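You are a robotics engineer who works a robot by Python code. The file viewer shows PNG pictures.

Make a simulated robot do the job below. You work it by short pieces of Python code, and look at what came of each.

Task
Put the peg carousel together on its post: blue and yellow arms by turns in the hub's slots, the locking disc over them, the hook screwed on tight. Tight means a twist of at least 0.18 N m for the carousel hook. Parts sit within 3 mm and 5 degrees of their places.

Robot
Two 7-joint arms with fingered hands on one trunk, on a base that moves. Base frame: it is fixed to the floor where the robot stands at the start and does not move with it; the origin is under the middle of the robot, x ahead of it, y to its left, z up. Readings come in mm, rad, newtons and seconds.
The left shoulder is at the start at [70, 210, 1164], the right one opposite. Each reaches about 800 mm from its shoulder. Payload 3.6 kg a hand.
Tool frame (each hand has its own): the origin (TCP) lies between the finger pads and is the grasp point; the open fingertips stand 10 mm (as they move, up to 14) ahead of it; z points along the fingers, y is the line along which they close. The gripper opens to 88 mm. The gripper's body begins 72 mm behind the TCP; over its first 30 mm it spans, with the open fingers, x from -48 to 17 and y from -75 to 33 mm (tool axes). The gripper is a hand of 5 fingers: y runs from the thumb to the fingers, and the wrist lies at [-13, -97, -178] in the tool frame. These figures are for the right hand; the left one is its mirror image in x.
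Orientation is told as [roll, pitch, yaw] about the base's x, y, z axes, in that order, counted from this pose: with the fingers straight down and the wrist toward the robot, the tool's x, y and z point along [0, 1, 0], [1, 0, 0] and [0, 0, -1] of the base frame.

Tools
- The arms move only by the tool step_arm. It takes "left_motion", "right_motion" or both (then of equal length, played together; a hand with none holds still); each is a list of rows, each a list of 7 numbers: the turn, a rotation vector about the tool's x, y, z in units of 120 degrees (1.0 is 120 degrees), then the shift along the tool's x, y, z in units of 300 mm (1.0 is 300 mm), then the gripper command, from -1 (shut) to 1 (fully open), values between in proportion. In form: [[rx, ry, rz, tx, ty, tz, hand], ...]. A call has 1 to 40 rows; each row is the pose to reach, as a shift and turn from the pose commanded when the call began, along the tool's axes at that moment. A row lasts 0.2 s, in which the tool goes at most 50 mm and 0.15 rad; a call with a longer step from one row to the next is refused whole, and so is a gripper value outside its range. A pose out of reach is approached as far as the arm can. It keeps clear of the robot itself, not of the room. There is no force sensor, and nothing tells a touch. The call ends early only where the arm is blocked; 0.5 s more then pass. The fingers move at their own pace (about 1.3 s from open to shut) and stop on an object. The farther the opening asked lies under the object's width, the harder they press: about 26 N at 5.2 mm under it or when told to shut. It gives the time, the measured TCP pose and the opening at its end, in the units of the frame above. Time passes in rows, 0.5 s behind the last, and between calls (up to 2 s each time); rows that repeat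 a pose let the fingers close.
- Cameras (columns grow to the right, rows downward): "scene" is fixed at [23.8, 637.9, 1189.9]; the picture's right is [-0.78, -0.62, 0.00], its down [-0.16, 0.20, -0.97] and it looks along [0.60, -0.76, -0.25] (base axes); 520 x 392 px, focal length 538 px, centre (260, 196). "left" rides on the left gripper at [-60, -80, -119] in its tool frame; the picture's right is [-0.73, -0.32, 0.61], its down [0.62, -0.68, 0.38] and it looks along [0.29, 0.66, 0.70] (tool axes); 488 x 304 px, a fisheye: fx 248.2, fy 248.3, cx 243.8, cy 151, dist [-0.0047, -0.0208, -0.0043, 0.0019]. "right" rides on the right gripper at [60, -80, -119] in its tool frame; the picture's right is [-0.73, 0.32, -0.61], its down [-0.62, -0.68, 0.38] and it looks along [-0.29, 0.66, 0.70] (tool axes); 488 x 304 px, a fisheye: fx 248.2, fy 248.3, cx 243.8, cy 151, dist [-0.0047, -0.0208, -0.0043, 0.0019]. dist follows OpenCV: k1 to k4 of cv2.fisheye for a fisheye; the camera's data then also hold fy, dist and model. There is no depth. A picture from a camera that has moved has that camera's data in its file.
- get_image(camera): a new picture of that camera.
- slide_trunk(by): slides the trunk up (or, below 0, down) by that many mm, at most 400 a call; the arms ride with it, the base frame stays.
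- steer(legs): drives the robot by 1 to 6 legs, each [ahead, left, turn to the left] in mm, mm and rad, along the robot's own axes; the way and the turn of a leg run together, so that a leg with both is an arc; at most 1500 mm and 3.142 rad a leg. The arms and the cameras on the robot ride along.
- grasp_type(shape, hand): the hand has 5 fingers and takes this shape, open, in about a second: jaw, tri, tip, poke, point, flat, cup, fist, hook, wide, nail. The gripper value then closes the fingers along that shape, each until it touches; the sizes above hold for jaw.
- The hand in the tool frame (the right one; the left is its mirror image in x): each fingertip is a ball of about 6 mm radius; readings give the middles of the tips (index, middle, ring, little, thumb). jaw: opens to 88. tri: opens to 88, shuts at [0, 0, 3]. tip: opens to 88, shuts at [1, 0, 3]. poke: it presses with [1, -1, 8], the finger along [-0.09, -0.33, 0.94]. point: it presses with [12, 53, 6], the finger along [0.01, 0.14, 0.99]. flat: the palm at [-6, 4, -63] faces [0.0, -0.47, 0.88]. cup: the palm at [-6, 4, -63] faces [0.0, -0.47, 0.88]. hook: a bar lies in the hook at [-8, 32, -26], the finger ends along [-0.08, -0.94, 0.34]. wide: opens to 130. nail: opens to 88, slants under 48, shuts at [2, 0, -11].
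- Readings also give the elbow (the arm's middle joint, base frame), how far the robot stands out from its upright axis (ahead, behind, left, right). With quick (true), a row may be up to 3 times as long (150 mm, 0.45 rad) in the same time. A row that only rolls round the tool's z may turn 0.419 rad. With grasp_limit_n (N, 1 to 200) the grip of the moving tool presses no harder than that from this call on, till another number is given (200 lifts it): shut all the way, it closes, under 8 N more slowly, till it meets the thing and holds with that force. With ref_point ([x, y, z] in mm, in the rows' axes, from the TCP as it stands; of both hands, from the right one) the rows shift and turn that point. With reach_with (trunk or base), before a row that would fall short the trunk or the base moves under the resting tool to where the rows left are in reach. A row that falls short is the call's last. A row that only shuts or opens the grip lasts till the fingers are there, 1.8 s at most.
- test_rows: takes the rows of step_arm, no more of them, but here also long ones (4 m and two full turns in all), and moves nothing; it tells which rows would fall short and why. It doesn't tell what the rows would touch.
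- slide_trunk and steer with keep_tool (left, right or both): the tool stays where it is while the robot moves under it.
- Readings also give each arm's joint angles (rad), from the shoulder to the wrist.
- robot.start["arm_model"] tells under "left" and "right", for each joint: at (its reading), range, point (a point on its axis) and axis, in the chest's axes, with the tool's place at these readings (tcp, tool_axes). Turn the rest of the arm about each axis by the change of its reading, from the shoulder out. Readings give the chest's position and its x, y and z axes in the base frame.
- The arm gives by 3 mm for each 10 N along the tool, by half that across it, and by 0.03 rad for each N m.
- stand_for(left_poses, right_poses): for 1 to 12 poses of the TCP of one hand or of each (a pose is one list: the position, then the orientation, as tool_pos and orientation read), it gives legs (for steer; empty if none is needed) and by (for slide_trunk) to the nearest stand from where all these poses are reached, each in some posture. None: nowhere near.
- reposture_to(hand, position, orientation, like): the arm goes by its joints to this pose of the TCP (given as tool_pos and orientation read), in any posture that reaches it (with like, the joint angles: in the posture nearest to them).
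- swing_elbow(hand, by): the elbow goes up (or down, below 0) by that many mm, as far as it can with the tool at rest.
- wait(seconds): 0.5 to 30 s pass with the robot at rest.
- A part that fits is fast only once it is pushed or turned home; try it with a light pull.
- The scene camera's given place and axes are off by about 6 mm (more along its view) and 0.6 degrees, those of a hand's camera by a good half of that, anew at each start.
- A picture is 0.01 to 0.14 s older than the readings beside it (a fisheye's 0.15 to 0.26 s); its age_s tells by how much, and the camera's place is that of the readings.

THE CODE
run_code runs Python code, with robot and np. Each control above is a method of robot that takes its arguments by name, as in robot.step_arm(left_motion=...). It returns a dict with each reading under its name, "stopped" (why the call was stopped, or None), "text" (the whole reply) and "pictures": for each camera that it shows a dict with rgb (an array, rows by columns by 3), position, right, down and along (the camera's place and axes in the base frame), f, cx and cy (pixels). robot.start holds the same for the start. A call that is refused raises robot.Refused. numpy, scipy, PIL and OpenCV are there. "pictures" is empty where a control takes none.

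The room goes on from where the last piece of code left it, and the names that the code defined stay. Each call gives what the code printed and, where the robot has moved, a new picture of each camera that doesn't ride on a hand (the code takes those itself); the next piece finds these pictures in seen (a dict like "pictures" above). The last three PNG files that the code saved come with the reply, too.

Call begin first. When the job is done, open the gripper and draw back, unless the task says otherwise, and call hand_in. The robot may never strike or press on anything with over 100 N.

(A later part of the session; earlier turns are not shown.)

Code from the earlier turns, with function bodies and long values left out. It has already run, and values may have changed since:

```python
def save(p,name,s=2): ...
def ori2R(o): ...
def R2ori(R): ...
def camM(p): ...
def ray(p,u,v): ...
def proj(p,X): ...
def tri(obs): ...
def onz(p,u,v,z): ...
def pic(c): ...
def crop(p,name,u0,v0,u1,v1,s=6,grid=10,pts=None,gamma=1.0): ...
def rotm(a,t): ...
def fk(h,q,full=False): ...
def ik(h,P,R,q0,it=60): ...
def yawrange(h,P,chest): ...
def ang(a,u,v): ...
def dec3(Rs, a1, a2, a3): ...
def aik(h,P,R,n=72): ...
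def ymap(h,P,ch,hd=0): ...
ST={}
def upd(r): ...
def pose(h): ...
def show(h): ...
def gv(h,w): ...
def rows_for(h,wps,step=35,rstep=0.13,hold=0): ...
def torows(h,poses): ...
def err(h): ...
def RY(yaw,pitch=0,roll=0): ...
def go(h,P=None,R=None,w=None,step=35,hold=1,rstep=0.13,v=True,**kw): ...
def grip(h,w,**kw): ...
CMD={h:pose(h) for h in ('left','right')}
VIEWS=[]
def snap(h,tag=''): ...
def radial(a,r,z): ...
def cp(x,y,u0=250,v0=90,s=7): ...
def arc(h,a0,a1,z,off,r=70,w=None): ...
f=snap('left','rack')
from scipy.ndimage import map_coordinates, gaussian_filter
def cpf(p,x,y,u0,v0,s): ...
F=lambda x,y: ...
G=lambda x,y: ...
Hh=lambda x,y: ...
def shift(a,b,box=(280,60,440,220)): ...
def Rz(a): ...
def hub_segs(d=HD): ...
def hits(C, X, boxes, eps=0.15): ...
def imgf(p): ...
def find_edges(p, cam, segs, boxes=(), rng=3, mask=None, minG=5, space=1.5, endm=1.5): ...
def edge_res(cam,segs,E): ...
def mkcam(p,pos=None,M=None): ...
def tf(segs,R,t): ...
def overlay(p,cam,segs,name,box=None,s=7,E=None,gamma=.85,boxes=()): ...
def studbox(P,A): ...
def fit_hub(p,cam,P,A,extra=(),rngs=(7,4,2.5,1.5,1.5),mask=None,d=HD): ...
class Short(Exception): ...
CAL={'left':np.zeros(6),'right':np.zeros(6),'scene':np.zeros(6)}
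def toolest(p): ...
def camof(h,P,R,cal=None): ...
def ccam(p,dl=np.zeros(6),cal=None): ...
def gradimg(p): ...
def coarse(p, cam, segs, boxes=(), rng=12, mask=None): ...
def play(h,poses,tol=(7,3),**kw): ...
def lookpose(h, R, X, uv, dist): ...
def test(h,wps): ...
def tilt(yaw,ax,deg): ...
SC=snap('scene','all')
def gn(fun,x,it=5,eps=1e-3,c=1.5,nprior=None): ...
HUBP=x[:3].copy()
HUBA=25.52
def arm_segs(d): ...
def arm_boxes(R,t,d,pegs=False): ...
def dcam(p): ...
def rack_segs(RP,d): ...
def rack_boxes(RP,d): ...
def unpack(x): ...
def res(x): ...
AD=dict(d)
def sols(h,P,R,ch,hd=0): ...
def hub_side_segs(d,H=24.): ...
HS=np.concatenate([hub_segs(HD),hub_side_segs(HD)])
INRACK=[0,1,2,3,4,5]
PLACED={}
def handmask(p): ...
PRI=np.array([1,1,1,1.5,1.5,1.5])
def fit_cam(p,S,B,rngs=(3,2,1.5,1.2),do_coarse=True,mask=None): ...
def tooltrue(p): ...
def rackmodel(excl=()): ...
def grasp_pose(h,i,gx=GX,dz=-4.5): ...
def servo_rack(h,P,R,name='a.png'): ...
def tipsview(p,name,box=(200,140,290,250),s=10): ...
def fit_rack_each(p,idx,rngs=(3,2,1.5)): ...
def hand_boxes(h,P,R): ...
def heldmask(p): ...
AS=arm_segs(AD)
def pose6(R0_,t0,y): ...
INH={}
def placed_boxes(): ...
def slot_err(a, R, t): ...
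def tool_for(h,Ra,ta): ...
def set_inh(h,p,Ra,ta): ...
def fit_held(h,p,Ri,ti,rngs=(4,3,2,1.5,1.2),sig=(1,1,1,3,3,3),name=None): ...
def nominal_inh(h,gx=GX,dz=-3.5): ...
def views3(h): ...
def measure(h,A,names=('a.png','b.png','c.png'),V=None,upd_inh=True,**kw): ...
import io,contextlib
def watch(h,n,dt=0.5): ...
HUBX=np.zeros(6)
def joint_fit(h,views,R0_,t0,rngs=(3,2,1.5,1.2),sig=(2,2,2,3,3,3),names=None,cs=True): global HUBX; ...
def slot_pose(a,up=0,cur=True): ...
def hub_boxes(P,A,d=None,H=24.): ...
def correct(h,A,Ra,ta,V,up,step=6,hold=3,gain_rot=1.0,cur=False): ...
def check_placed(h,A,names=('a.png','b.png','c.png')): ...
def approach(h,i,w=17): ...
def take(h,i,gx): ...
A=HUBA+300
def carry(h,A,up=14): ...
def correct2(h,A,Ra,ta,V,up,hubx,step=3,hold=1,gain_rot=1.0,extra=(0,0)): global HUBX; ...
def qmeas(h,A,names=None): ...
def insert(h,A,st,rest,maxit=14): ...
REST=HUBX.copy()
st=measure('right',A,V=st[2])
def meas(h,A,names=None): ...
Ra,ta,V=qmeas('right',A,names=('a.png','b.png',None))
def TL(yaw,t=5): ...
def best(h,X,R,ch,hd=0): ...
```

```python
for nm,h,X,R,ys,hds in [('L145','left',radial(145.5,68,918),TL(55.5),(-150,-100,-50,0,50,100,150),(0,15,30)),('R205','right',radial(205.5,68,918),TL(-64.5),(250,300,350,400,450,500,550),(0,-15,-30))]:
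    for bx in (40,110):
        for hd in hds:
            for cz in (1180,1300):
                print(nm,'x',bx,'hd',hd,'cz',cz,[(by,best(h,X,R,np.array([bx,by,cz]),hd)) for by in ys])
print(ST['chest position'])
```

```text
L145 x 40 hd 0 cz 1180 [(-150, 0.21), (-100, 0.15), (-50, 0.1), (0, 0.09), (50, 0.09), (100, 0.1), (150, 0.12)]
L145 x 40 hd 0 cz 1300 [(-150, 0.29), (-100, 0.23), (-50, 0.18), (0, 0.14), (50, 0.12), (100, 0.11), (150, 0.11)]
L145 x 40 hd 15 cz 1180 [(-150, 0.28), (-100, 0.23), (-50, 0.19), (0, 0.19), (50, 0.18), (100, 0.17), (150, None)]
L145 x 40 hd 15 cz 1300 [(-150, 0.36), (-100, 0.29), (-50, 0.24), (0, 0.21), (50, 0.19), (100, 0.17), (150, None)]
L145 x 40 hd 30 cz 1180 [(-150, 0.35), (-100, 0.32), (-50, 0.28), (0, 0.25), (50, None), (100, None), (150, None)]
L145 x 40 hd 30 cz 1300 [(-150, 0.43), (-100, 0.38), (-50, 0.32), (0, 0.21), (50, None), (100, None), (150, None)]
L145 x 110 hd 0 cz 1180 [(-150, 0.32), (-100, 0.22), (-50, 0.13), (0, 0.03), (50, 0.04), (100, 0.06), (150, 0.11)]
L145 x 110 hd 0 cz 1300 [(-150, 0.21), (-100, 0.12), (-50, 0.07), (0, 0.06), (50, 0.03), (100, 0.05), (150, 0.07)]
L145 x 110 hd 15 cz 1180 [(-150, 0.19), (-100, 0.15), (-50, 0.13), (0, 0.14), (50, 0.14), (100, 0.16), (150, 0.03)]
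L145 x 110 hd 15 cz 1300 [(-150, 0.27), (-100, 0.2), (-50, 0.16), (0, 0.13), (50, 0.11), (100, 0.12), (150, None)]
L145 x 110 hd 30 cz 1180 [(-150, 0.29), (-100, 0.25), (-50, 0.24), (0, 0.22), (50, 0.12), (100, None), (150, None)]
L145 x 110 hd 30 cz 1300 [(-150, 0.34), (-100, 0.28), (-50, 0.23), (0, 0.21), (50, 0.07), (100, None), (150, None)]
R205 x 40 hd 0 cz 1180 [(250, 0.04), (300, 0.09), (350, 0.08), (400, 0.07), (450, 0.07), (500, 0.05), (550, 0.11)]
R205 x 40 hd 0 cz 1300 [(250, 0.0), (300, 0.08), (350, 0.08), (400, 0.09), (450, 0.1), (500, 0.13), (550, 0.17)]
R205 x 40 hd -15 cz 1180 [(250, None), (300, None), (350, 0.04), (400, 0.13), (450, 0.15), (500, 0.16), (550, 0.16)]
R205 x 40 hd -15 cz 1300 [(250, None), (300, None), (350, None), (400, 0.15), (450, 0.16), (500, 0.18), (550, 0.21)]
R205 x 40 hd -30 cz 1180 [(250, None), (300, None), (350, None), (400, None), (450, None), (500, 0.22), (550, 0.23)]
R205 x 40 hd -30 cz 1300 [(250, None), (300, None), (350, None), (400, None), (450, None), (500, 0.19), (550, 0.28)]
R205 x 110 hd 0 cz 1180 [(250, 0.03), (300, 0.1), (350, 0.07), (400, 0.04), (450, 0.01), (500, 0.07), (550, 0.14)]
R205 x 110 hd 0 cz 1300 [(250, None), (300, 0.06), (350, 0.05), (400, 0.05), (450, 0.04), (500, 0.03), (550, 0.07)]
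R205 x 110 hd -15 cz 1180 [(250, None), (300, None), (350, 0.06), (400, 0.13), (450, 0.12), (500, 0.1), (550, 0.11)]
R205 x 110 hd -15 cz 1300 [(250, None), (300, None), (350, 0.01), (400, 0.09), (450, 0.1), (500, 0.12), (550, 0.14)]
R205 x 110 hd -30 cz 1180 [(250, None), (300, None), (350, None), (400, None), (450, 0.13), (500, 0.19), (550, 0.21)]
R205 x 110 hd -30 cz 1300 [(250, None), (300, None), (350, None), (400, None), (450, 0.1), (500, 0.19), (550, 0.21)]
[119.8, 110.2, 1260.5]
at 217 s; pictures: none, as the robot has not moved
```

```python
cS=ccam(SC)
print('knob1',tri([(cS,1340/3-.5,595/3-.5),(dcam(f),555/3-.5,55/3-.5)]))
print('knob3',tri([(cS,1300/3-.5,1028/3-.5),(dcam(f),750/3-.5,229/3-.5)]))
print('bin top',tri([(cS,1075/3-.5,790/3-.5),(dcam(f),548/3-.5,290/3-.5)]))
for by in (-80,-120,-160):
  for cz in (1140,1200,1260):
    ch=np.array([112,by,cz])
    print(by,cz,[(nm,best(h,X,R,ch)) for nm,h,X,R in [('LY6','left',grasp_pose('left',5)[0],RY(-94.4)),('LB4','left',grasp_pose('left',3)[0],RY(-94.4)),('L25','left',radial(25.5,68,918),TL(-64.5)),('L85','left',radial(85.5,68,918),TL(-4.5)),('L145','left',radial(145.5,68,918),TL(55.5)),('L145up','left',radial(145.5,68,1020),TL(55.5)),('Robs','right',HUBP+[10,-130,60],RY(20)),('Robs2','right',HUBP+[70,-100,60],RY(70))]])
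    print('     ',sols('left',radial(145.5,68,918),TL(55.5),ch)[:1])
```

```text
knob1 (array([  608.49, -1044.05,   753.69]), [array([-0.1,  0.6]), array([-0.3, -0.2])])
knob3 (array([  607.26, -1040.14,   242.01]), [array([-0.2,  0.3]), array([-0.1, -0.2])])
bin top (array([  970.24, -1157.57,   409.57]), [array([ 0.2, -0.3]), array([0.1, 0.2])])
-80 1140 [('LY6', 0.59), ('LB4', 0.55), ('L25', 0.41), ('L85', 0.59), ('L145', 0.2), ('L145up', 0.18), ('Robs', 0.18), ('Robs2', None)]
      ['A m=0.20 q=[-0.74  2.36  0.3   2.21  1.03 -1.21  2.36] el=[ 350.  340. 1288.]']
-80 1200 [('LY6', 0.65), ('LB4', 0.6), ('L25', 0.45), ('L85', 0.65), ('L145', 0.19), ('L145up', 0.2), ('Robs', 0.18), ('Robs2', None)]
      ['A m=0.19 q=[-0.96  2.36  0.34  2.15  0.89 -1.21  2.48] el=[ 379.  338. 1307.]']
-80 1260 [('LY6', 0.66), ('LB4', 0.62), ('L25', 0.47), ('L85', 0.74), ('L145', 0.06), ('L145up', 0.2), ('Robs', None), ('Robs2', None)]
      ['A m=0.06 q=[ 1.78  0.95 -2.46  2.04  0.69 -1.35  2.39] el=[ 373.  369. 1278.]']
-120 1140 [('LY6', 0.56), ('LB4', 0.51), ('L25', 0.31), ('L85', 0.68), ('L145', 0.27), ('L145up', 0.24), ('Robs', None), ('Robs2', None)]
      ['A m=0.27 q=[-0.66  2.28  0.18  2.17  0.98 -1.15  2.26] el=[ 326.  319. 1285.]']
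-120 1200 [('LY6', 0.62), ('LB4', 0.57), ('L25', 0.35), ('L85', 0.74), ('L145', 0.26), ('L145up', 0.26), ('Robs', None), ('Robs2', None)]
      ['A m=0.26 q=[-0.9   2.27  0.25  2.11  0.83 -1.14  2.39] el=[ 355.  320. 1306.]']
-120 1260 [('LY6', 0.65), ('LB4', 0.59), ('L25', 0.37), ('L85', 0.83), ('L145', 0.11), ('L145up', 0.27), ('Robs', None), ('Robs2', None)]
      ['A m=0.11 q=[ 1.77  1.08 -2.44  2.01  0.63 -1.3   2.27] el=[ 340.  352. 1271.]']
-160 1140 [('LY6', 0.55), ('LB4', 0.49), ('L25', 0.21), ('L85', 0.71), ('L145', 0.34), ('L145up', 0.29), ('Robs', None), ('Robs2', None)]
      ['A m=0.34 q=[-0.58  2.21  0.07  2.12  0.95 -1.07  2.17] el=[ 304.  294. 1281.]']
-160 1200 [('LY6', 0.59), ('LB4', 0.52), ('L25', 0.24), ('L85', 0.85), ('L145', 0.33), ('L145up', 0.33), ('Robs', None), ('Robs2', None)]
      ['A m=0.33 q=[-0.82  2.2   0.15  2.06  0.8  -1.06  2.3 ] el=[ 332.  296. 1304.]']
-160 1260 [('LY6', 0.63), ('LB4', 0.56), ('L25', 0.23), ('L85', 0.95), ('L145', 0.18), ('L145up', 0.34), ('Robs', None), ('Robs2', None)]
      ['A m=0.18 q=[ 1.74  1.2  -2.39  1.96  0.59 -1.24  2.14] el=[ 309.  329. 1262.]']
at 217 s; pictures: none, as the robot has not moved
```

```python
def dil(dd):
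    d=dict(AD)
    for k in('hw','nw','bw'): d[k]+=2*dd
    d['hl']+=2*dd;d['nl']-=2*dd;d['hh']+=2*dd;d['nh']+=2*dd;d['bh']+=2*dd;d['L']+=2*dd
    return arm_segs(d)+[-dd,0,dd]
DAS=dil(1.)-AS
def escore(p,cam,segs,boxes,mask):
    gx,gy=gradimg(p); T=np.linspace(.15,.85,6); X=(segs[:,None,0]+(segs[:,None,1]-segs[:,None,0])*T[None,:,None]).reshape(-1,3)
    D=np.repeat(segs[:,1]-segs[:,0],6,0); ok=~hits(cam['position'],X,boxes); X,D=X[ok],D[ok]
    if len(X)==0: return 0
    uv=proj(cam,X); tg=proj(cam,X+D*1e-3)-uv; w=np.linalg.norm(tg,axis=1); tg/=w[:,None]; w=np.minimum(w*1000,20)
    g=lambda a:np.stack([map_coordinates(a[...,k],[uv[:,1],uv[:,0]],order=1) for k in range(3)],-1)
    return (w*np.minimum(30,np.linalg.norm(-g(gx)*tg[:,1:2]+g(gy)*tg[:,0:1],axis=1))).sum()
def joint_fit(h,views,R0_,t0,rngs=(2.5,2,1.5,1.2),sig=(2,2,2,3,3,3),names=None,cs=True):
    global HUBX
    Rh0=Rz(HUBA); Sh=tf(HS,*pose6(Rh0,HUBP,HUBX)); Bh=hub_boxes(HUBP,HUBA)+placed_boxes(); n=len(views)
    hb=hand_boxes(h,*views[0]['te'])
    masks=[heldmask(p) if p['cam']==h else handmask(p) for p in views]
    x=np.zeros(12+7*n);x[6:12]=HUBX
    def cm(i,y):
        p=views[i]; return ccam(p,y[12+6*i:18+6*i]) if p['cam']!='scene' else ccam(p,cal=CAL['scene']+y[12+6*i:18+6*i])
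    for i,p in enumerate(views):
        if p['cam']!='scene':
            B=Bh+arm_boxes(R0_,t0,AD)+([] if p['cam']==h else hb)
            dl,rm,k=fit_cam(p,Sh,B,rngs=(2.5,1.5),mask=masks[i],do_coarse=cs); x[12+6*i:18+6*i]=dl
    x[:3]=x[12:15]
    d=t0+x[:3]-cm(0,x)['position'];d/=np.linalg.norm(d);ss=np.arange(-5,5.1,.5);sc=[]
    for s in ss:
        t=t0+x[:3]+s*d;sc.append(sum(escore(views[i],cm(i,x),tf(AS,R0_,t),Bh+hb+arm_boxes(R0_,t,AD),masks[i]) for i in range(1,n))*np.exp(-.5*(s/9)**2))
    sb=ss[int(np.argmax(sc))];x[:3]+=sb*d
    pri=np.r_[np.concatenate([PRI*(0.03 if p['cam']=='scene' else 1) for p in views]),[.3]*n]
    for rg in rngs:
        R,t=pose6(R0_,t0,x[:6]); Sh=tf(HS,*pose6(Rh0,HUBP,x[6:12])); Es=[]
        for i,p in enumerate(views):
            B=Bh+arm_boxes(R,t,AD)+([] if p['cam']==h else hb); cam=cm(i,x)
            Es.append((find_edges(p,cam,Sh,B,min(rg,2),masks[i],minG=6),find_edges(p,cam,tf(AS,R,t),B,rg+.5 if i==0 else min(rg,2),masks[i],minG=6,space=2.2 if i==0 else 1.0,endm=1.3),B))
        def fun(y):
            Ra=pose6(R0_,t0,y[:6]);Sh=tf(HS,*pose6(Rh0,HUBP,y[6:12]));o=[]
            for i,p in enumerate(views):
                cam=cm(i,y);o+=[edge_res(cam,Sh,Es[i][0])/.4,edge_res(cam,tf(AS+DAS*y[12+6*n+i],*Ra),Es[i][1])/.5]
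            return np.concatenate(o+[(y[:6]-np.r_[y[12:15],0,0,0])/sig,y[6:12]/[.7,.7,.15,1,1,1],y[12:]/pri])
        x,r,sd=gn(fun,x,it=2,nprior=len(x))
    R,t=pose6(R0_,t0,x[:6]); views[0]['dl']=x[12:18]; HUBX=x[6:12].copy()
    if names:
        for i,(p,nm) in enumerate(zip(views,names)):
            if not nm: continue
            E=[np.concatenate([a,b]) for a,b in zip(Es[i][0],Es[i][1])]
            overlay(p,cm(i,x),np.concatenate([Sh,tf(AS,R,t)]),nm,E=E,boxes=Es[i][2],s=7,gamma=.7)
    print('  n',[(len(e[0][0]),len(e[1][0])) for e in Es],'rms',round(r.std(),2),'shift',sb,'dil',x[-n:],'hub',HUBX,'sd',sd[:6])
    return R,t
# replay the earlier series with the new fit
ids=[p['id'] for p in VIEWS if p['tag']=='ins'][-9:-1];sv=PLACED.pop(A);svx=HUBX.copy()
INH['right']=fit_held('right',[p for p in VIEWS if p['tag']=='held'][-1],*nominal_inh('right',47.3,-3),rngs=(5,4,3,2,1.5),sig=(1,2,.3,2,1,3))
for i in ids[:5]:
    V=VIEWS[i:i+3]
    with contextlib.redirect_stdout(io.StringIO()): INH['right']=fit_held('right',V[0],*INH['right'],rngs=(5,3,2),sig=(1,2,.08,.3,.2,4))
    measure('right',A,V=V,names=None)
PLACED[A]=sv;HUBX=svx
go('right',[640,60,1040],RY(50),v=False);go('right',[600,-120,1060],RY(50))
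go('left',[630,380,1060],RY(-30))
def drive(legs):
    r=upd(robot.steer(legs=legs));print(ST['robot x, y, heading'],ST['chest position'],ST['stands out'])
    for h in('left','right'): CMD[h]=pose(h)
def trunk(z):
    r=upd(robot.slide_trunk(by=float(z-ST['chest position'][2])))
    for h in('left','right'): CMD[h]=pose(h)
    print(ST['chest position'])
drive([[0,-100,0]]);trunk(1225);show('left');show('right')
```

```text
held: change [-0.58  4.45  0.84  6.35 -1.54  3.97] sd [0.04 0.16 0.22 0.32 0.11 0.09] n 294 rms 0.91
  n [(450, 156), (307, 163), (150, 76)] rms 0.7 shift -0.5 dil [-0.06 -0.05 -0.19] hub [-0.19 -1.18 -0.04  1.55  0.1  -0.75] sd [0.28 0.21 0.15 0.26 0.19 0.08]
  slot err (rad,tan,up) [0.41 0.46 5.6 ] rot [ 0.7  -0.03  0.4 ] | in-hand moved [ 0.09 -0.69 -0.76] [-1.55  0.43 -0.25] | true-cmd [  1.26  -0.1  -21.31]
  n [(451, 151), (307, 144), (160, 71)] rms 0.69 shift -1.0 dil [-0.09 -0.04 -0.07] hub [-0.35 -0.96 -0.    1.57 -0.35 -0.57] sd [0.28 0.21 0.15 0.27 0.19 0.09]
  slot err (rad,tan,up) [-0.55 -0.32  0.04] rot [1.14 1.36 0.12] | in-hand moved [ 0.16 -0.83 -1.15] [-0.43  0.57 -0.34] | true-cmd [ -0.04   0.02 -27.66]
  n [(465, 134), (316, 123), (169, 42)] rms 0.66 shift -0.5 dil [ 0.01 -0.16  0.1 ] hub [-0.57 -0.34  0.03  0.82 -0.69 -1.79] sd [0.29 0.21 0.15 0.3  0.23 0.09]
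  slot err (rad,tan,up) [-0.44  0.4  -5.  ] rot [ 4.4   2.61 -0.43] | in-hand moved [ 0.01 -0.17 -0.06] [-1.52 -0.03 -0.03] | true-cmd [ -1.1   -0.79 -32.86]
  n [(475, 141), (326, 120), (167, 34)] rms 0.7 shift -1.0 dil [-0.    0.04 -0.31] hub [-0.3  -0.24 -0.04  0.55 -0.38 -2.55] sd [0.29 0.21 0.16 0.31 0.25 0.1 ]
  slot err (rad,tan,up) [-0.22  0.64 -8.48] rot [ 2.84  3.07 -1.68] | in-hand moved [ 0.01  0.04 -0.02] [ 0.29  0.09 -0.03] | true-cmd [ -1.09  -2.03 -36.77]
  n [(491, 128), (324, 100), (163, 25)] rms 0.72 shift -2.5 dil [ 0.02 -0.04  0.16] hub [-0.14 -0.51 -0.05  0.63  0.02 -2.64] sd [0.29 0.21 0.16 0.33 0.27 0.11]
  slot err (rad,tan,up) [ -0.43   0.46 -11.89] rot [ 2.82  3.92 -0.63] | in-hand moved [ 0.33 -1.52 -2.18] [-0.78  1.06 -0.75] | true-cmd [ -1.25  -1.28 -41.54]
right at [ 601.1 -120.9 1057.1] [-0.11  0.34 50.19] err [ 1.1 -0.9 -2.9] [-0.34  0.13  0.19] w 26.6
left at [ 631.8  378.9 1059.5] [ -0.17   0.11 -30.08] err [ 1.8 -1.1 -0.5] [-0.09  0.19 -0.08] w 20.4
[116.4, 6.3, 0.007] [121.6, 8.5, 1263.0] [564.0, 267.0, 563.0, 558.0]
[120.9, 7.7, 1226.7]
left [ 632.1  279.4 1022.7] [ -0.11   0.   -29.79] w 20.4 q [ 1.86  1.23 -2.    1.95  1.46 -0.76  0.25] el [ 310.8  497.1 1251.6] chest [120.9, 7.7, 1226.7]
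right [ 602.3 -219.  1019.6] [-0.11  0.34 50.31] w 26.6 q [ 1.88  1.2  -2.02  2.    1.7  -0.73 -0.16] el [ 321.1 -479.6 1255.7] chest [120.9, 7.7, 1226.7]
at 226 s; pictures: scene
```

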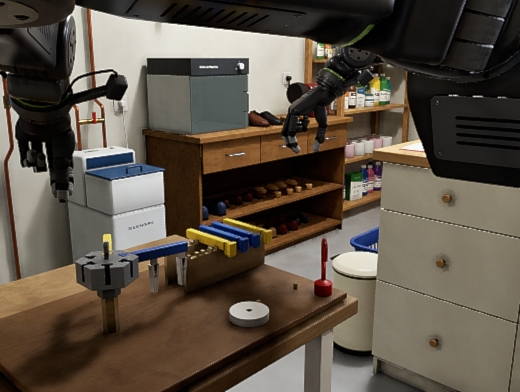

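```python
go('right',[520,-330,1050],RY(40))
go('left',[640,100,1025],RY(-80),v=False)
e=approach('left',5);show('left')
```

```text
right at [ 519.9 -332.2 1049.4] [ 0.06 -0.06 39.88] err [-0.1 -2.2 -0.6] [ 0.08 -0.01 -0.12] w 26.6
left at [634.4 -89.4 904.2] [ -0.11  -0.11 -94.42] err [ 2.45 -0.14  0.23] [-0.11  0.12  0.03] w 18.5
rack shifts [ 0.08 -0.17  0.08] true-cmd [2.21 0.17 0.47]
left at [630.4 -88.7 886. ] [ -0.11  -0.06 -94.42] err [0.59 0.84 0.5 ] [-0.05  0.12  0.03] w 18.5
tcp in arm frame [46.1  -0.78 -2.84] tips [[-7.3, 14.5, 2.4], [7.4, 13.9, 3.5], [-0.1, -14.7, 2.2]]
left [629.6 -89.6 884.3] [ -0.11  -0.11 -94.42] w 18.5 q [ 1.38  0.14 -1.81  1.17  2.   -0.76 -0.87] el [ 490.7  233.4 1154.6] chest [121.6, 4.7, 1221.8]
at 237 s; pictures: scene, a.png
```

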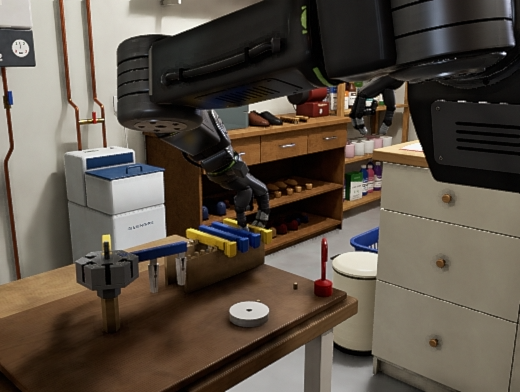

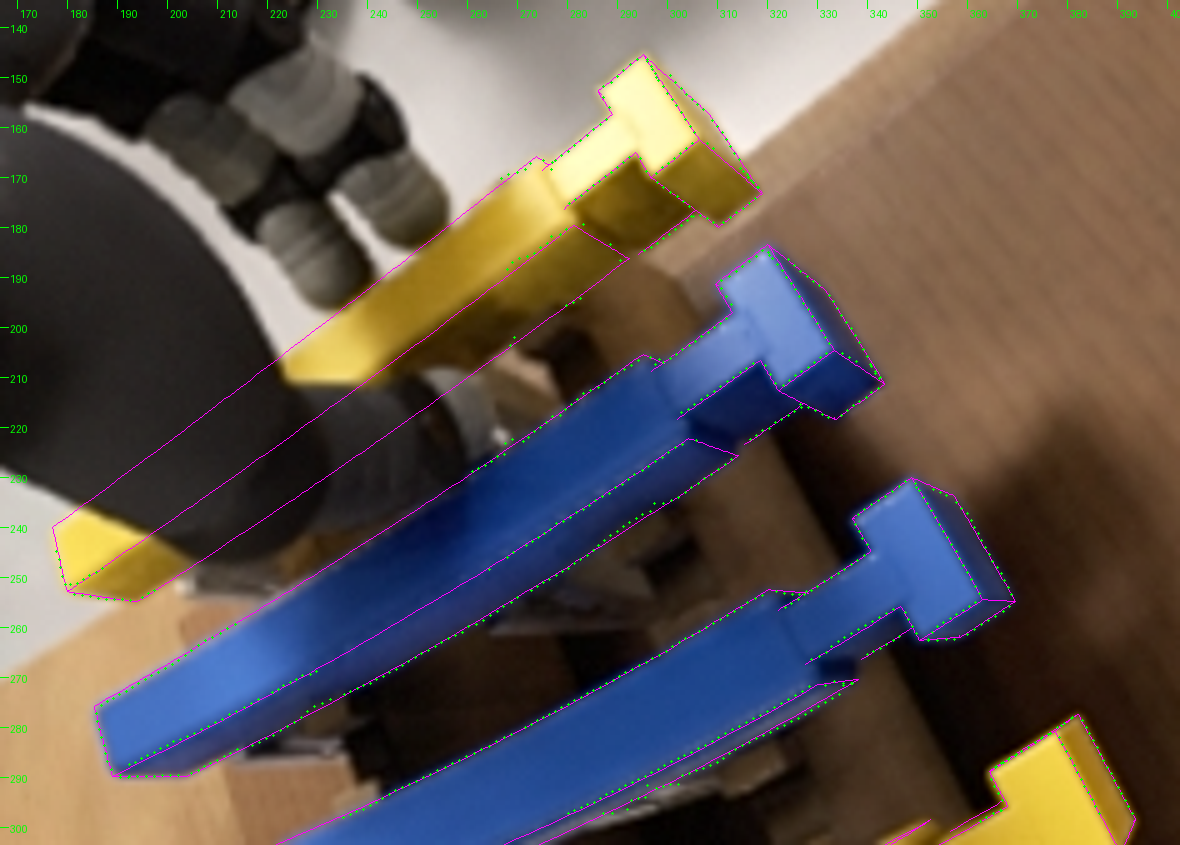

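```python
def take(h,i,gx):
    grip(h,0,grasp_limit_n=6,v=False);grip(h,0,grasp_limit_n=200)
    go(h,CMD[h][0]+[0,0,15],step=4,hold=0,v=False);go(h,np.r_[CMD[h][0][:2],1020],step=15,hold=2)
    p=snap(h,'held');INH[h]=fit_held(h,p,*nominal_inh(h,gx,-3),rngs=(5,4,3,2,1.5),sig=(1,2,.2,2,.5,3),name='b.png');INRACK.remove(i)
    print(np.array(ST[h+'_fingertips'])[[0,1,4]].tolist())
take('left',5,e[0])
A=HUBA+60
carry('left',A)
go('right',HUBP+[45,-200,110],RY(30),v=False);go('right',HUBP+[55,-150,70],RY(30),hold=3);show('right')
Ra,ta,V=meas('left',A,names=('a.png','b.png','c.png'))
```

```text
left at [631.3 -89.8 885.5] [ -0.06  -0.11 -94.25] err [ 1.43 -1.04  0.16] [-0.11  0.07  0.21] w 7.0
left at [ 630.7  -90.4 1018.1] [  0.06  -0.06 -94.42] err [ 0.83 -1.64 -1.9 ] [-0.06 -0.05  0.03] w 8.5
  held: change [ 0.69  2.46 -0.11  5.07  0.58 -1.82] sd [0.05 0.13 0.18 0.29 0.1  0.08] n 268 rms 0.96
[[-7.4, 8.8, 3.7], [11.7, 8.6, 2.2], [1.0, -10.0, 1.8]]
target [627.76 292.63 952.18] [ 0.74 -4.29 -7.22]
left at [626.4 292.2 951.2] [ 0.74 -4.35 -7.39] err [-1.36 -0.43 -0.98] [-0.   -0.07 -0.17] w 7.0
left [626.4 292.2 951.2] [ 0.74 -4.35 -7.39] w 7.0 q [ 1.76  1.22 -2.14  2.05  0.75 -0.74  1.12] el [ 315.   498.3 1231.5] chest [120.1, 7.1, 1222.7]
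right at [677.4  81.2 989.2] [-0.11  0.06 30.02] err [ 0.76  2.25 -1.31] [-0.13 -0.01  0.02] w 26.6
right [677.4  81.2 989.2] [-0.11  0.06 30.02] w 26.6 q [ 1.68  0.21 -1.9   1.55  1.1  -0.86  1.07] el [ 493.3 -239.  1253. ] chest [120.7, 8.6, 1226.6]
  n [(320, 133), (287, 139), (139, 207)] rms 0.74 shift 0.0 dil [ 0.06 -0.01 -0.08] hub [ 0.64 -1.23  0.24  1.95  1.2   0.07] sd [0.29 0.19 0.15 0.1  0.29 0.12]
  slot err (rad,tan,up) [ 0.2  -0.86 12.82] rot [-2.13  0.89  0.59] | in-hand moved [ 0.14 -0.6  -0.7 ] [-0.97 -0.35  0.38] | true-cmd [ 0.53  1.61 -1.66]
at 254 s; pictures: scene, a.png, b.png, c.png
```

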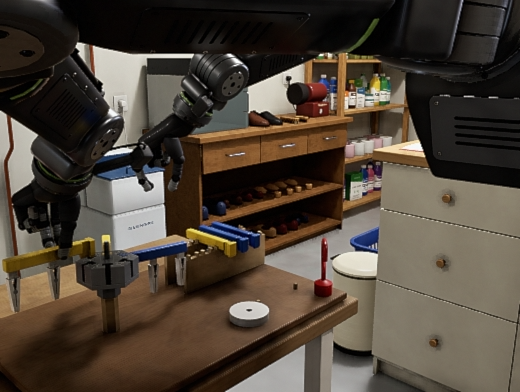

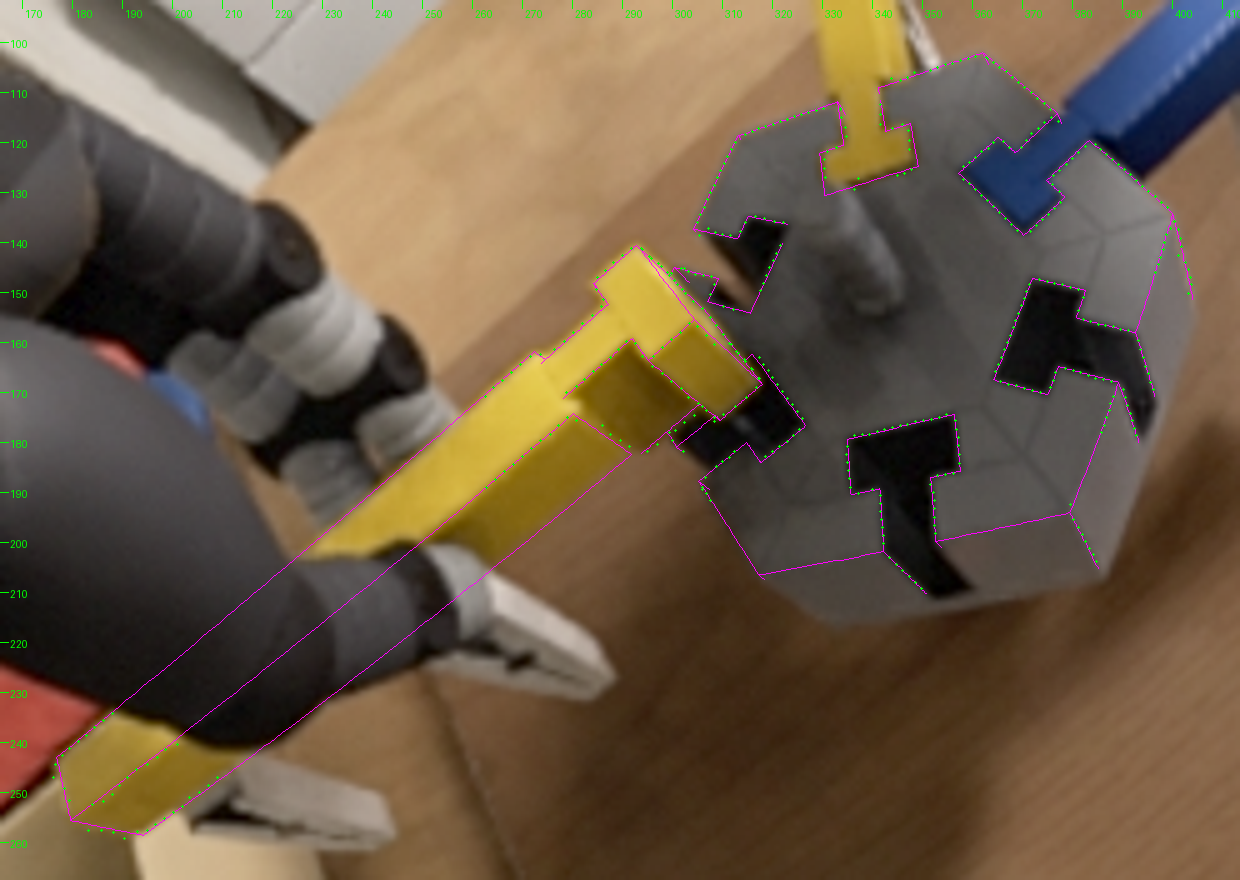

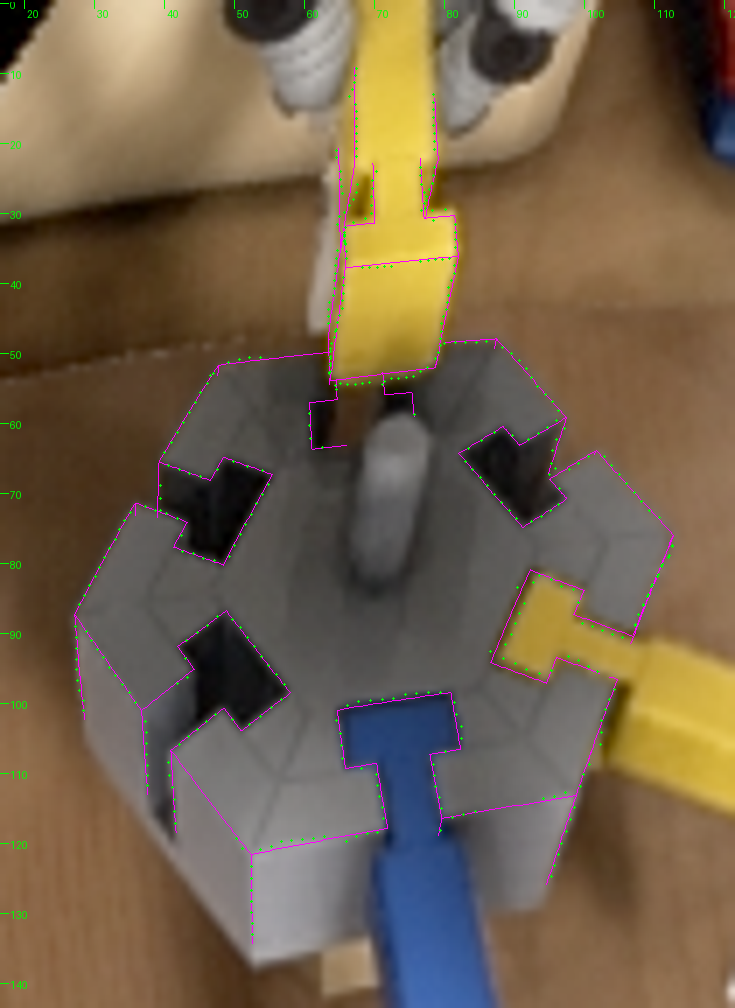

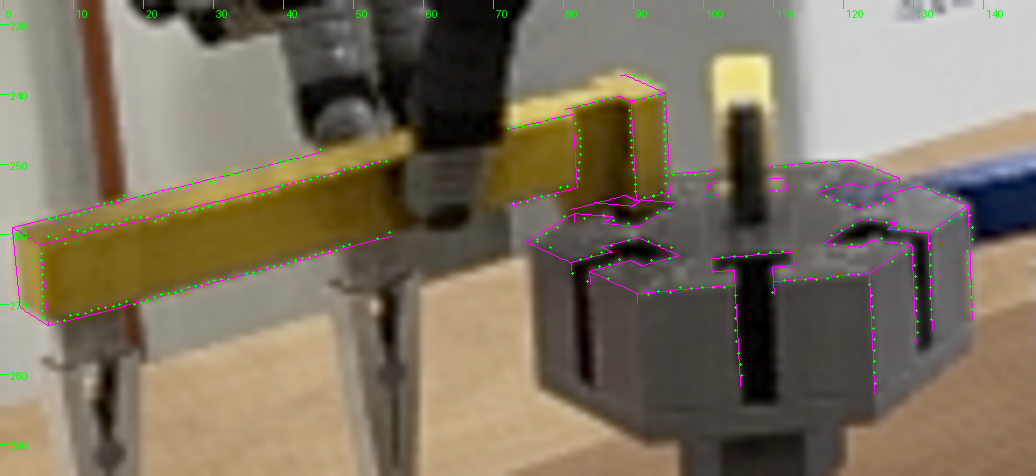

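```python
def insert(h,A,st,rest,maxit=16):
    Ra,ta,V=st;stuck=0
    for it in range(maxit):
        e,r=slot_err(A,Ra,ta);lat=np.abs(e[:2]).max()
        if e[2]<-19.6: return True,(Ra,ta,V)
        if e[2]>8: up=5;g=1
        elif e[2]>2.5: up=(3.8 if lat>1.3 or np.abs(r).max()>2.5 else 0.3);g=.8 if up>3 else .4
        elif e[2]>-1.5: up=(e[2]-2.5 if lat<0.6 and abs(r[1])<2 else max(e[2]-0.3,-0.5));g=.7
        elif r[1]>2.2: up=e[2]-.5;g=.8
        else: up=max(e[2]-4,-21);g=.6
        correct2(h,A,Ra,ta,V,up,rest,gain_rot=g,step=2.5 if e[2]<8 else 6)
        Ra,ta,V=qmeas(h,A)
        e2,_=slot_err(A,Ra,ta)
        if e2[2]>up+1.5 and e2[2]>-19:
            stuck+=1
            if stuck>=3: print('stuck');return False,(Ra,ta,V)
    return False,(Ra,ta,V)
REST=HUBX.copy()
ok,st=insert('left',A,(Ra,ta,V),REST);print(ok)
st=measure('left',A,V=st[2])
```

```text
255.8 err [-1.74  0.24  5.67] rot [-1.26 -0.01  0.24] hub [ 0.78 -1.67  0.06  1.97  1.29  0.03] tool [ 1.5  -2.09 -7.8 ] inh [-47.39   2.45  -4.55]
256.5 err [0.52 0.   3.82] rot [-0.03 -0.03  0.15] hub [ 0.31 -1.02  0.16  1.86  1.51  0.13] tool [ 1.42 -1.16 -7.92] inh [-47.22   2.79  -3.98]
257.4 err [ 0.79 -0.43  1.13] rot [ 0.61  0.03 -0.17] hub [ 0.5  -1.1   0.16  1.87  1.26  0.15] tool [ 1.46 -1.26 -8.  ] inh [-47.02   2.79  -3.89]
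258.0 err [0.87 0.22 1.07] rot [ 0.65  0.07 -0.37] hub [ 0.63 -1.32  0.12  1.92  1.34  0.12] tool [ 1.57 -1.71 -7.96] inh [-46.93   2.6   -4.31]
258.9 err [-0.16 -0.08 -0.22] rot [-0.05 -0.62 -0.52] hub [ 0.58 -1.29  0.15  1.89  1.24  0.11] tool [ 1.69 -2.26 -7.76] inh [-46.96   2.34  -3.95]
259.5 err [-0.45  0.19 -1.21] rot [-0.76 -0.5  -0.16] hub [ 0.47 -1.14  0.14  1.74  1.27  0.28] tool [ 1.31 -2.28 -7.39] inh [-46.89   2.49  -3.86]
260.7 err [ 0.04 -0.   -3.74] rot [ 0.93 -2.17  2.23] hub [ 0.47 -0.82  0.14  0.97  1.95  0.15] tool [ 1.08 -1.79 -7.39] inh [-45.72   4.06  -3.46]
262.2 err [-0.46 -0.33 -7.13] rot [ 0.26  0.07 -0.5 ] hub [ 0.6  -1.29  0.19  2.06  1.45 -0.03] tool [ 0.42 -2.77 -8.73] inh [-45.6    3.24  -3.71]
263.4 err [ -0.67   0.28 -10.22] rot [-0.59  1.05 -1.3 ] hub [ 0.54 -1.45  0.15  2.21  1.35  0.01] tool [ 0.44 -3.09 -8.37] inh [-47.    2.5  -4.5]
264.7 err [ -0.53   0.27 -13.99] rot [ 0.    2.01 -1.32] hub [ 0.45 -1.47  0.18  2.21  1.13  0.11] tool [ 0.93 -2.83 -7.58] inh [-46.76   2.19  -5.52]
265.9 err [ -0.45   0.25 -17.31] rot [-0.29  0.91 -0.76] hub [ 0.71 -1.15  0.18  1.89  1.33  0.17] tool [ 1.99 -2.77 -6.89] inh [-47.14   1.98  -5.66]
266.9 err [  0.02  -0.1  -19.56] rot [-0.15  0.39 -1.66] hub [-0.42 -0.2  -0.04  0.44  0.81  0.95] tool [ 2.58 -2.66 -6.53] inh [-46.87   1.35  -6.78]
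267.8 err [ -0.35   0.41 -20.09] rot [ 0.5   0.55 -2.98] hub [-0.01 -0.43  0.03  1.12  0.7   1.65] tool [ 3.71 -2.23 -6.12] inh [-46.92  -0.4   -7.38]
True
  n [(484, 88), (284, 56), (123, 166)] rms 0.7 shift 0.0 dil [-0.08 -0.18 -0.1 ] hub [-0.01 -0.43  0.03  1.12  0.7   1.65] sd [0.31 0.2  0.19 0.12 0.5  0.14]
  slot err (rad,tan,up) [ -0.35   0.41 -20.09] rot [ 0.5   0.55 -2.98] | in-hand moved [-0.   -0.01 -0.01] [-0.01 -0.    0.  ] | true-cmd [-1.02  0.43 -0.87]
at 268 s; pictures: scene, a.png, b.png, c.png
```

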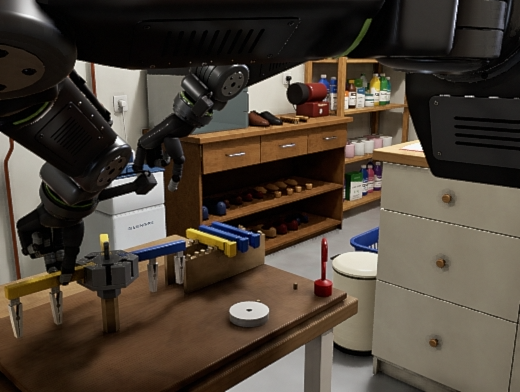

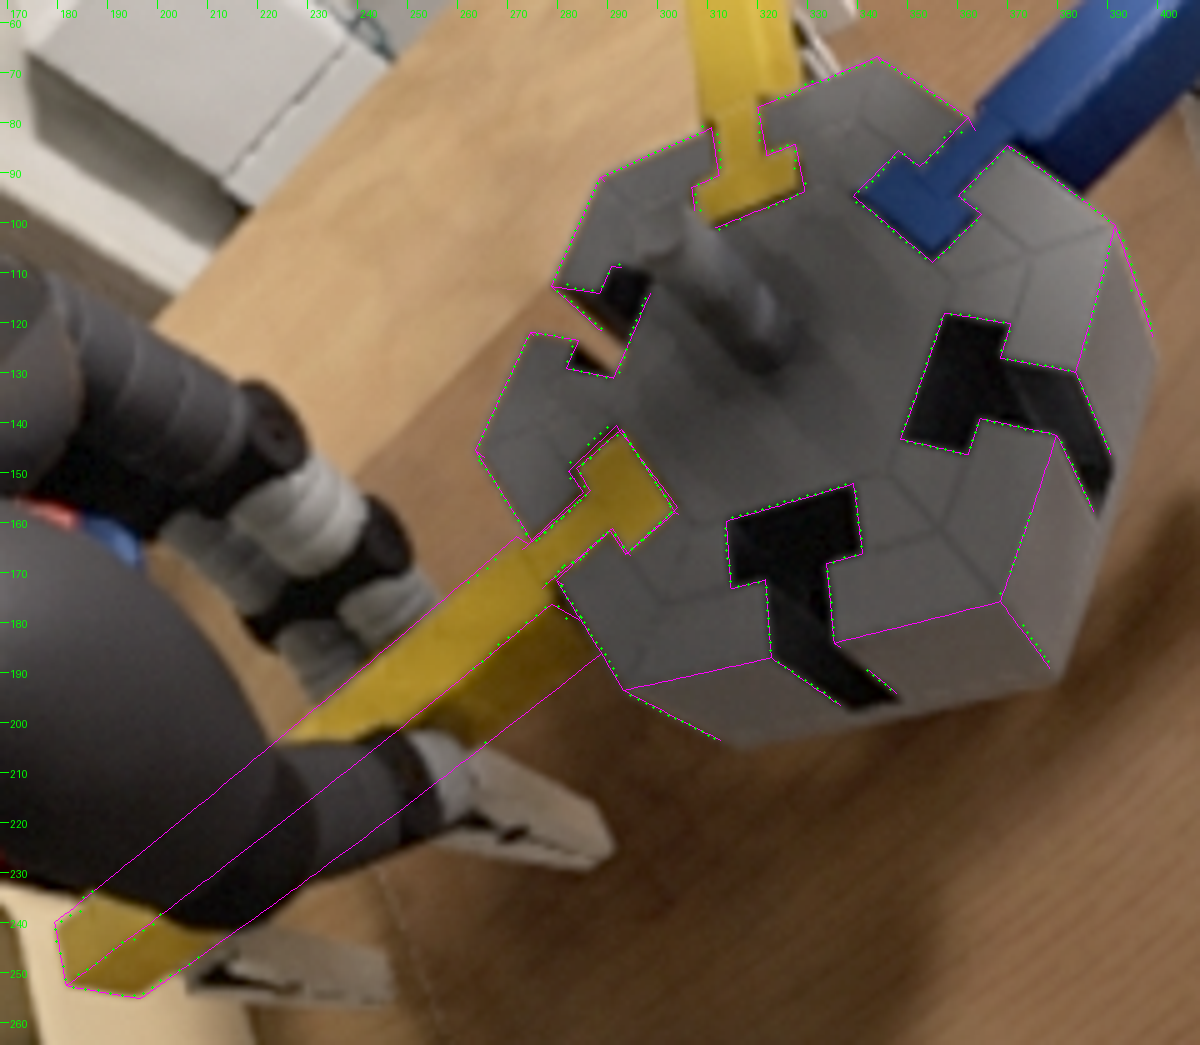

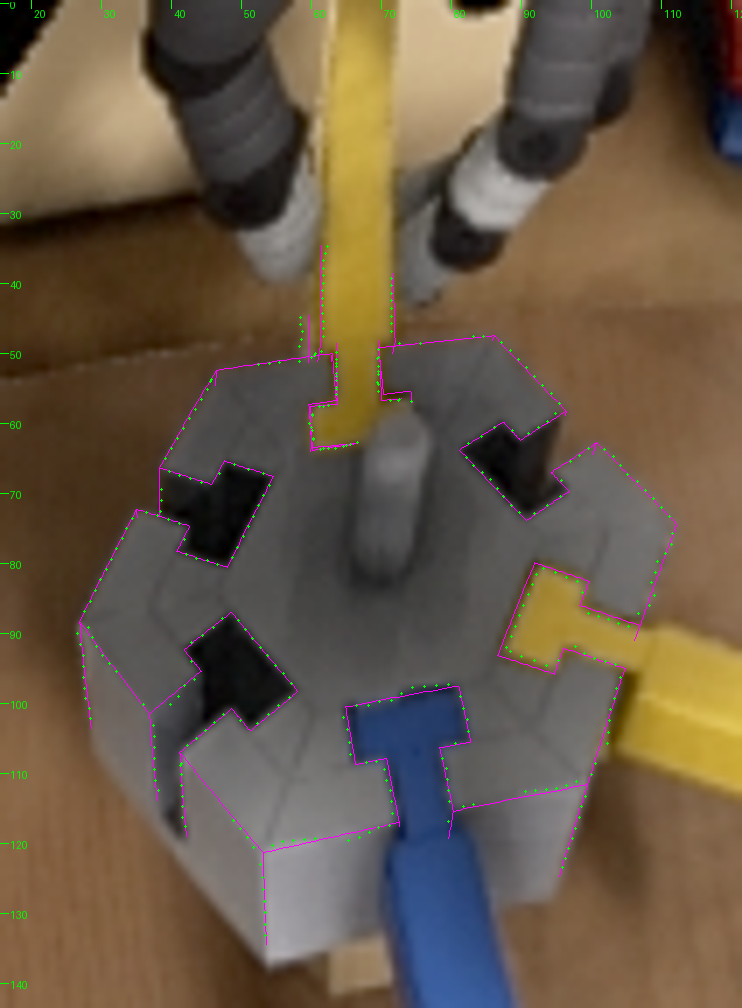

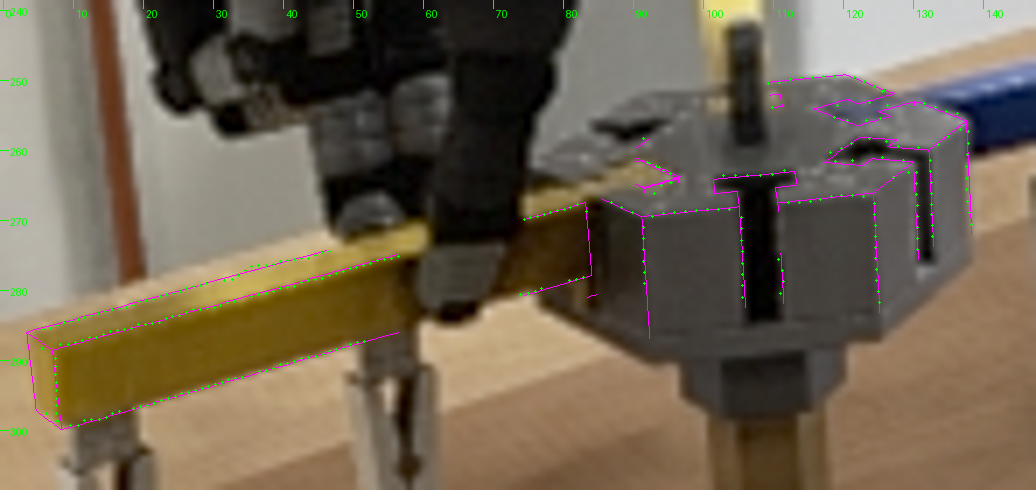

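```python
def finish(h,A,st,names=('a.png',None,None)):
    Ra,ta,V=st
    for k in range(3):
        e,r=slot_err(A,Ra,ta)
        if abs(r[2])<0.8 and e[2]<-19.6: break
        correct2(h,A,Ra,ta,V,-20.3,np.r_[HUBX[:5],HUBX[5]*.3],gain_rot=.7,step=2);Ra,ta,V=qmeas(h,A)
    grip(h,26,v=False)
    go(h,CMD[h][0]+[0,0,45],step=8,hold=2,v=False)
    PLACED[A]=check_placed(h,A,names=names)
finish('left',A,st)
go('right',[600,-100,1050],RY(30),v=False);go('right',[520,-330,1050],RY(40))
e=approach('left',4)
```

```text
268.6 err [  0.28  -0.47 -20.24] rot [-0.47 -0.05  0.31] hub [ 0.95 -0.81  0.16  1.72  1.41  0.16] tool [ 4.13 -2.6  -4.86] inh [-46.64   0.44  -6.55]
  n [(358, 145), (289, 128), (143, 248)] rms 0.73 shift 0.5 dil [-0.04  0.   -0.08] hub [ 0.87 -0.67  0.17  1.21  1.63  0.1 ] sd [0.3  0.2  0.18 0.11 0.34 0.11]
placed 85.52 [ -0.52  -0.36 -19.78] [ 0.17  2.83 -0.07]
right at [ 517.8 -329.4 1048. ] [-0.06 -0.11 39.99] err [-2.2  0.6 -2. ] [ 0.03 -0.12 -0.01] w 26.6
left at [634.2 -63.4 904.5] [ -0.17   0.06 -94.42] err [-0.14 -4.11  0.33] [0.07 0.17 0.02] w 16.4
rack shifts [-0.01  0.57 -0.28] true-cmd [ 0.11 -4.68  1.21]
left at [632.4 -55.2 886.3] [ -0.06   0.17 -94.54] err [-1.84 -0.92  1.34] [ 0.18  0.04 -0.09] w 16.5
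tcp in arm frame [46.71  2.14 -2.25] tips [[-7.5, 14.0, 2.8], [7.3, 13.6, 3.0], [0.1, -14.0, 2.0]]
at 289 s; pictures: scene, a.png
```

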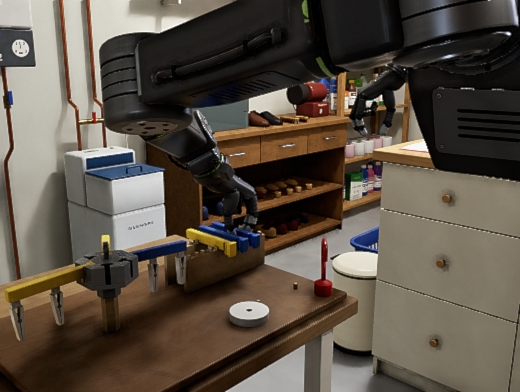

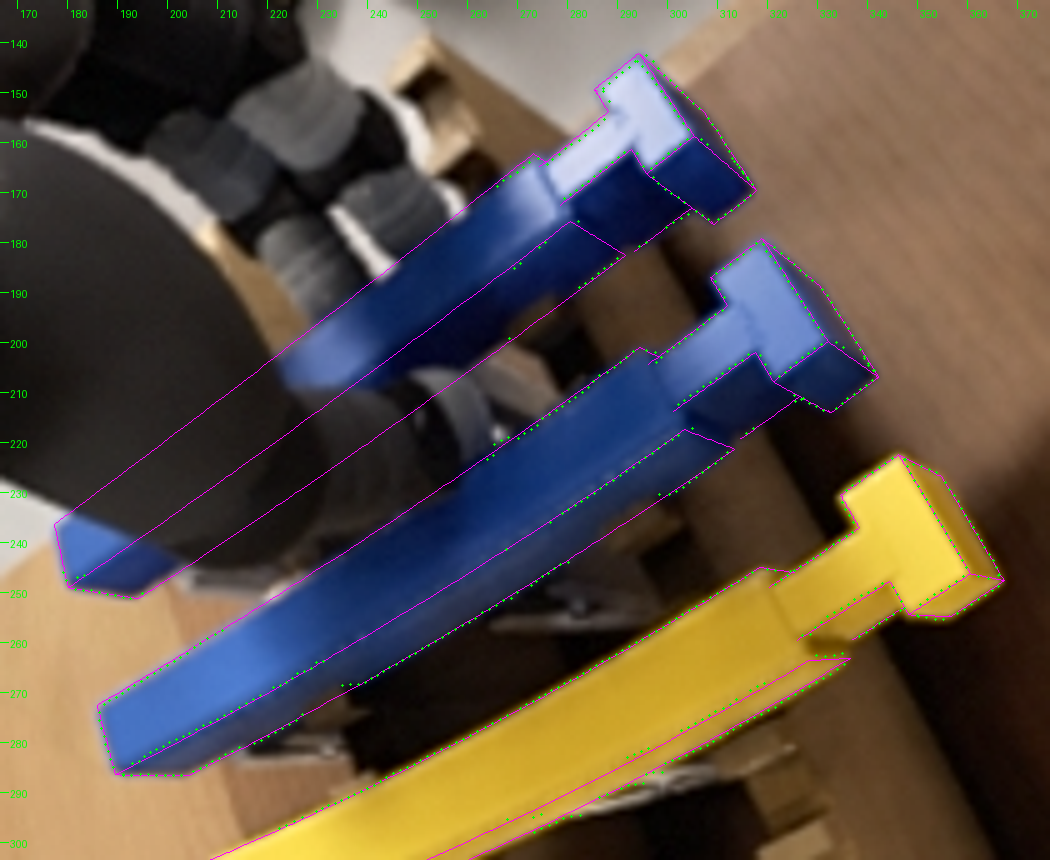

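```python
def recheck(h,i):
    upd(robot.wait(seconds=0.5));p=snap(h,'servo');idx=[k for k in INRACK if abs(k-i)<=3]
    x,qs,E=fit_rack_each(p,idx);p['dl']=x[:6];Pt,Rt=tooltrue(p);q=qs[idx.index(i)]
    e=Rz(q[3]).T@(Pt-q[:3]);print('tcp in arm frame',e)
    if abs(e[1])>0.8 or abs(e[2]+3)>0.8: go(h,CMD[h][0]+Rz(q[3])@[0,-e[1],np.clip(-3-e[2],-1.5,1.5)],v=False)
    return e
e=recheck('left',4)
take('left',4,e[0])
A=HUBA
carry('left',A)
go('right',HUBP+[45,-200,110],RY(30),v=False);go('right',HUBP+[55,-150,70],RY(30),hold=3)
Ra,ta,V=meas('left',A,names=('a.png','b.png','c.png'))
```

```text
tcp in arm frame [46.55 -0.56 -3.71]
left at [633.2 -59.  883. ] [ -0.17   0.06 -94.54] err [-0.87 -2.59 -1.21] [ 0.07  0.17 -0.09] w 7.3
left at [ 633.6  -58.  1019.1] [ -0.06   0.06 -94.54] err [-0.47 -1.59 -0.9 ] [ 0.06  0.05 -0.09] w 6.7
  held: change [ 0.75  2.44  0.    4.46  0.44 -0.51] sd [0.05 0.13 0.18 0.29 0.11 0.08] n 247 rms 1.07
[[-7.9, 9.5, 3.0], [8.9, 9.3, 3.3], [1.0, -9.0, 2.5]]
target [681.97 257.73 949.91] [ -1.39  -2.68 -64.81]
left at [682.5 257.  949.2] [ -1.2   -2.75 -65.09] err [ 0.53 -0.73 -0.71] [ 0.01 -0.2  -0.27] w 6.5
left [682.5 257.  949.2] [ -1.2   -2.75 -65.09] w 6.5 q [ 1.45  0.96 -1.71  1.4   2.13 -0.85 -0.98] el [ 380.2  454.1 1194.8] chest [119.9, 5.7, 1225.4]
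right at [675.5  76.3 993.2] [-0.06  0.   30.02] err [-1.14 -2.65  2.69] [-0.05 -0.03  0.02] w 26.6
  n [(319, 140), (272, 140), (137, 176)] rms 0.86 shift -2.0 dil [-0.11  0.06 -0.13] hub [ 0.95 -0.87  0.13  1.15  1.45  0.1 ] sd [0.29 0.21 0.14 0.29 0.15 0.1 ]
  slot err (rad,tan,up) [-0.45  3.57 15.63] rot [-2.54  0.17 -1.24] | in-hand moved [-0.31 -1.24 -1.87] [-1.23 -0.55  0.37] | true-cmd [0.61 1.01 0.19]
at 306 s; pictures: scene, a.png, b.png, c.png
```

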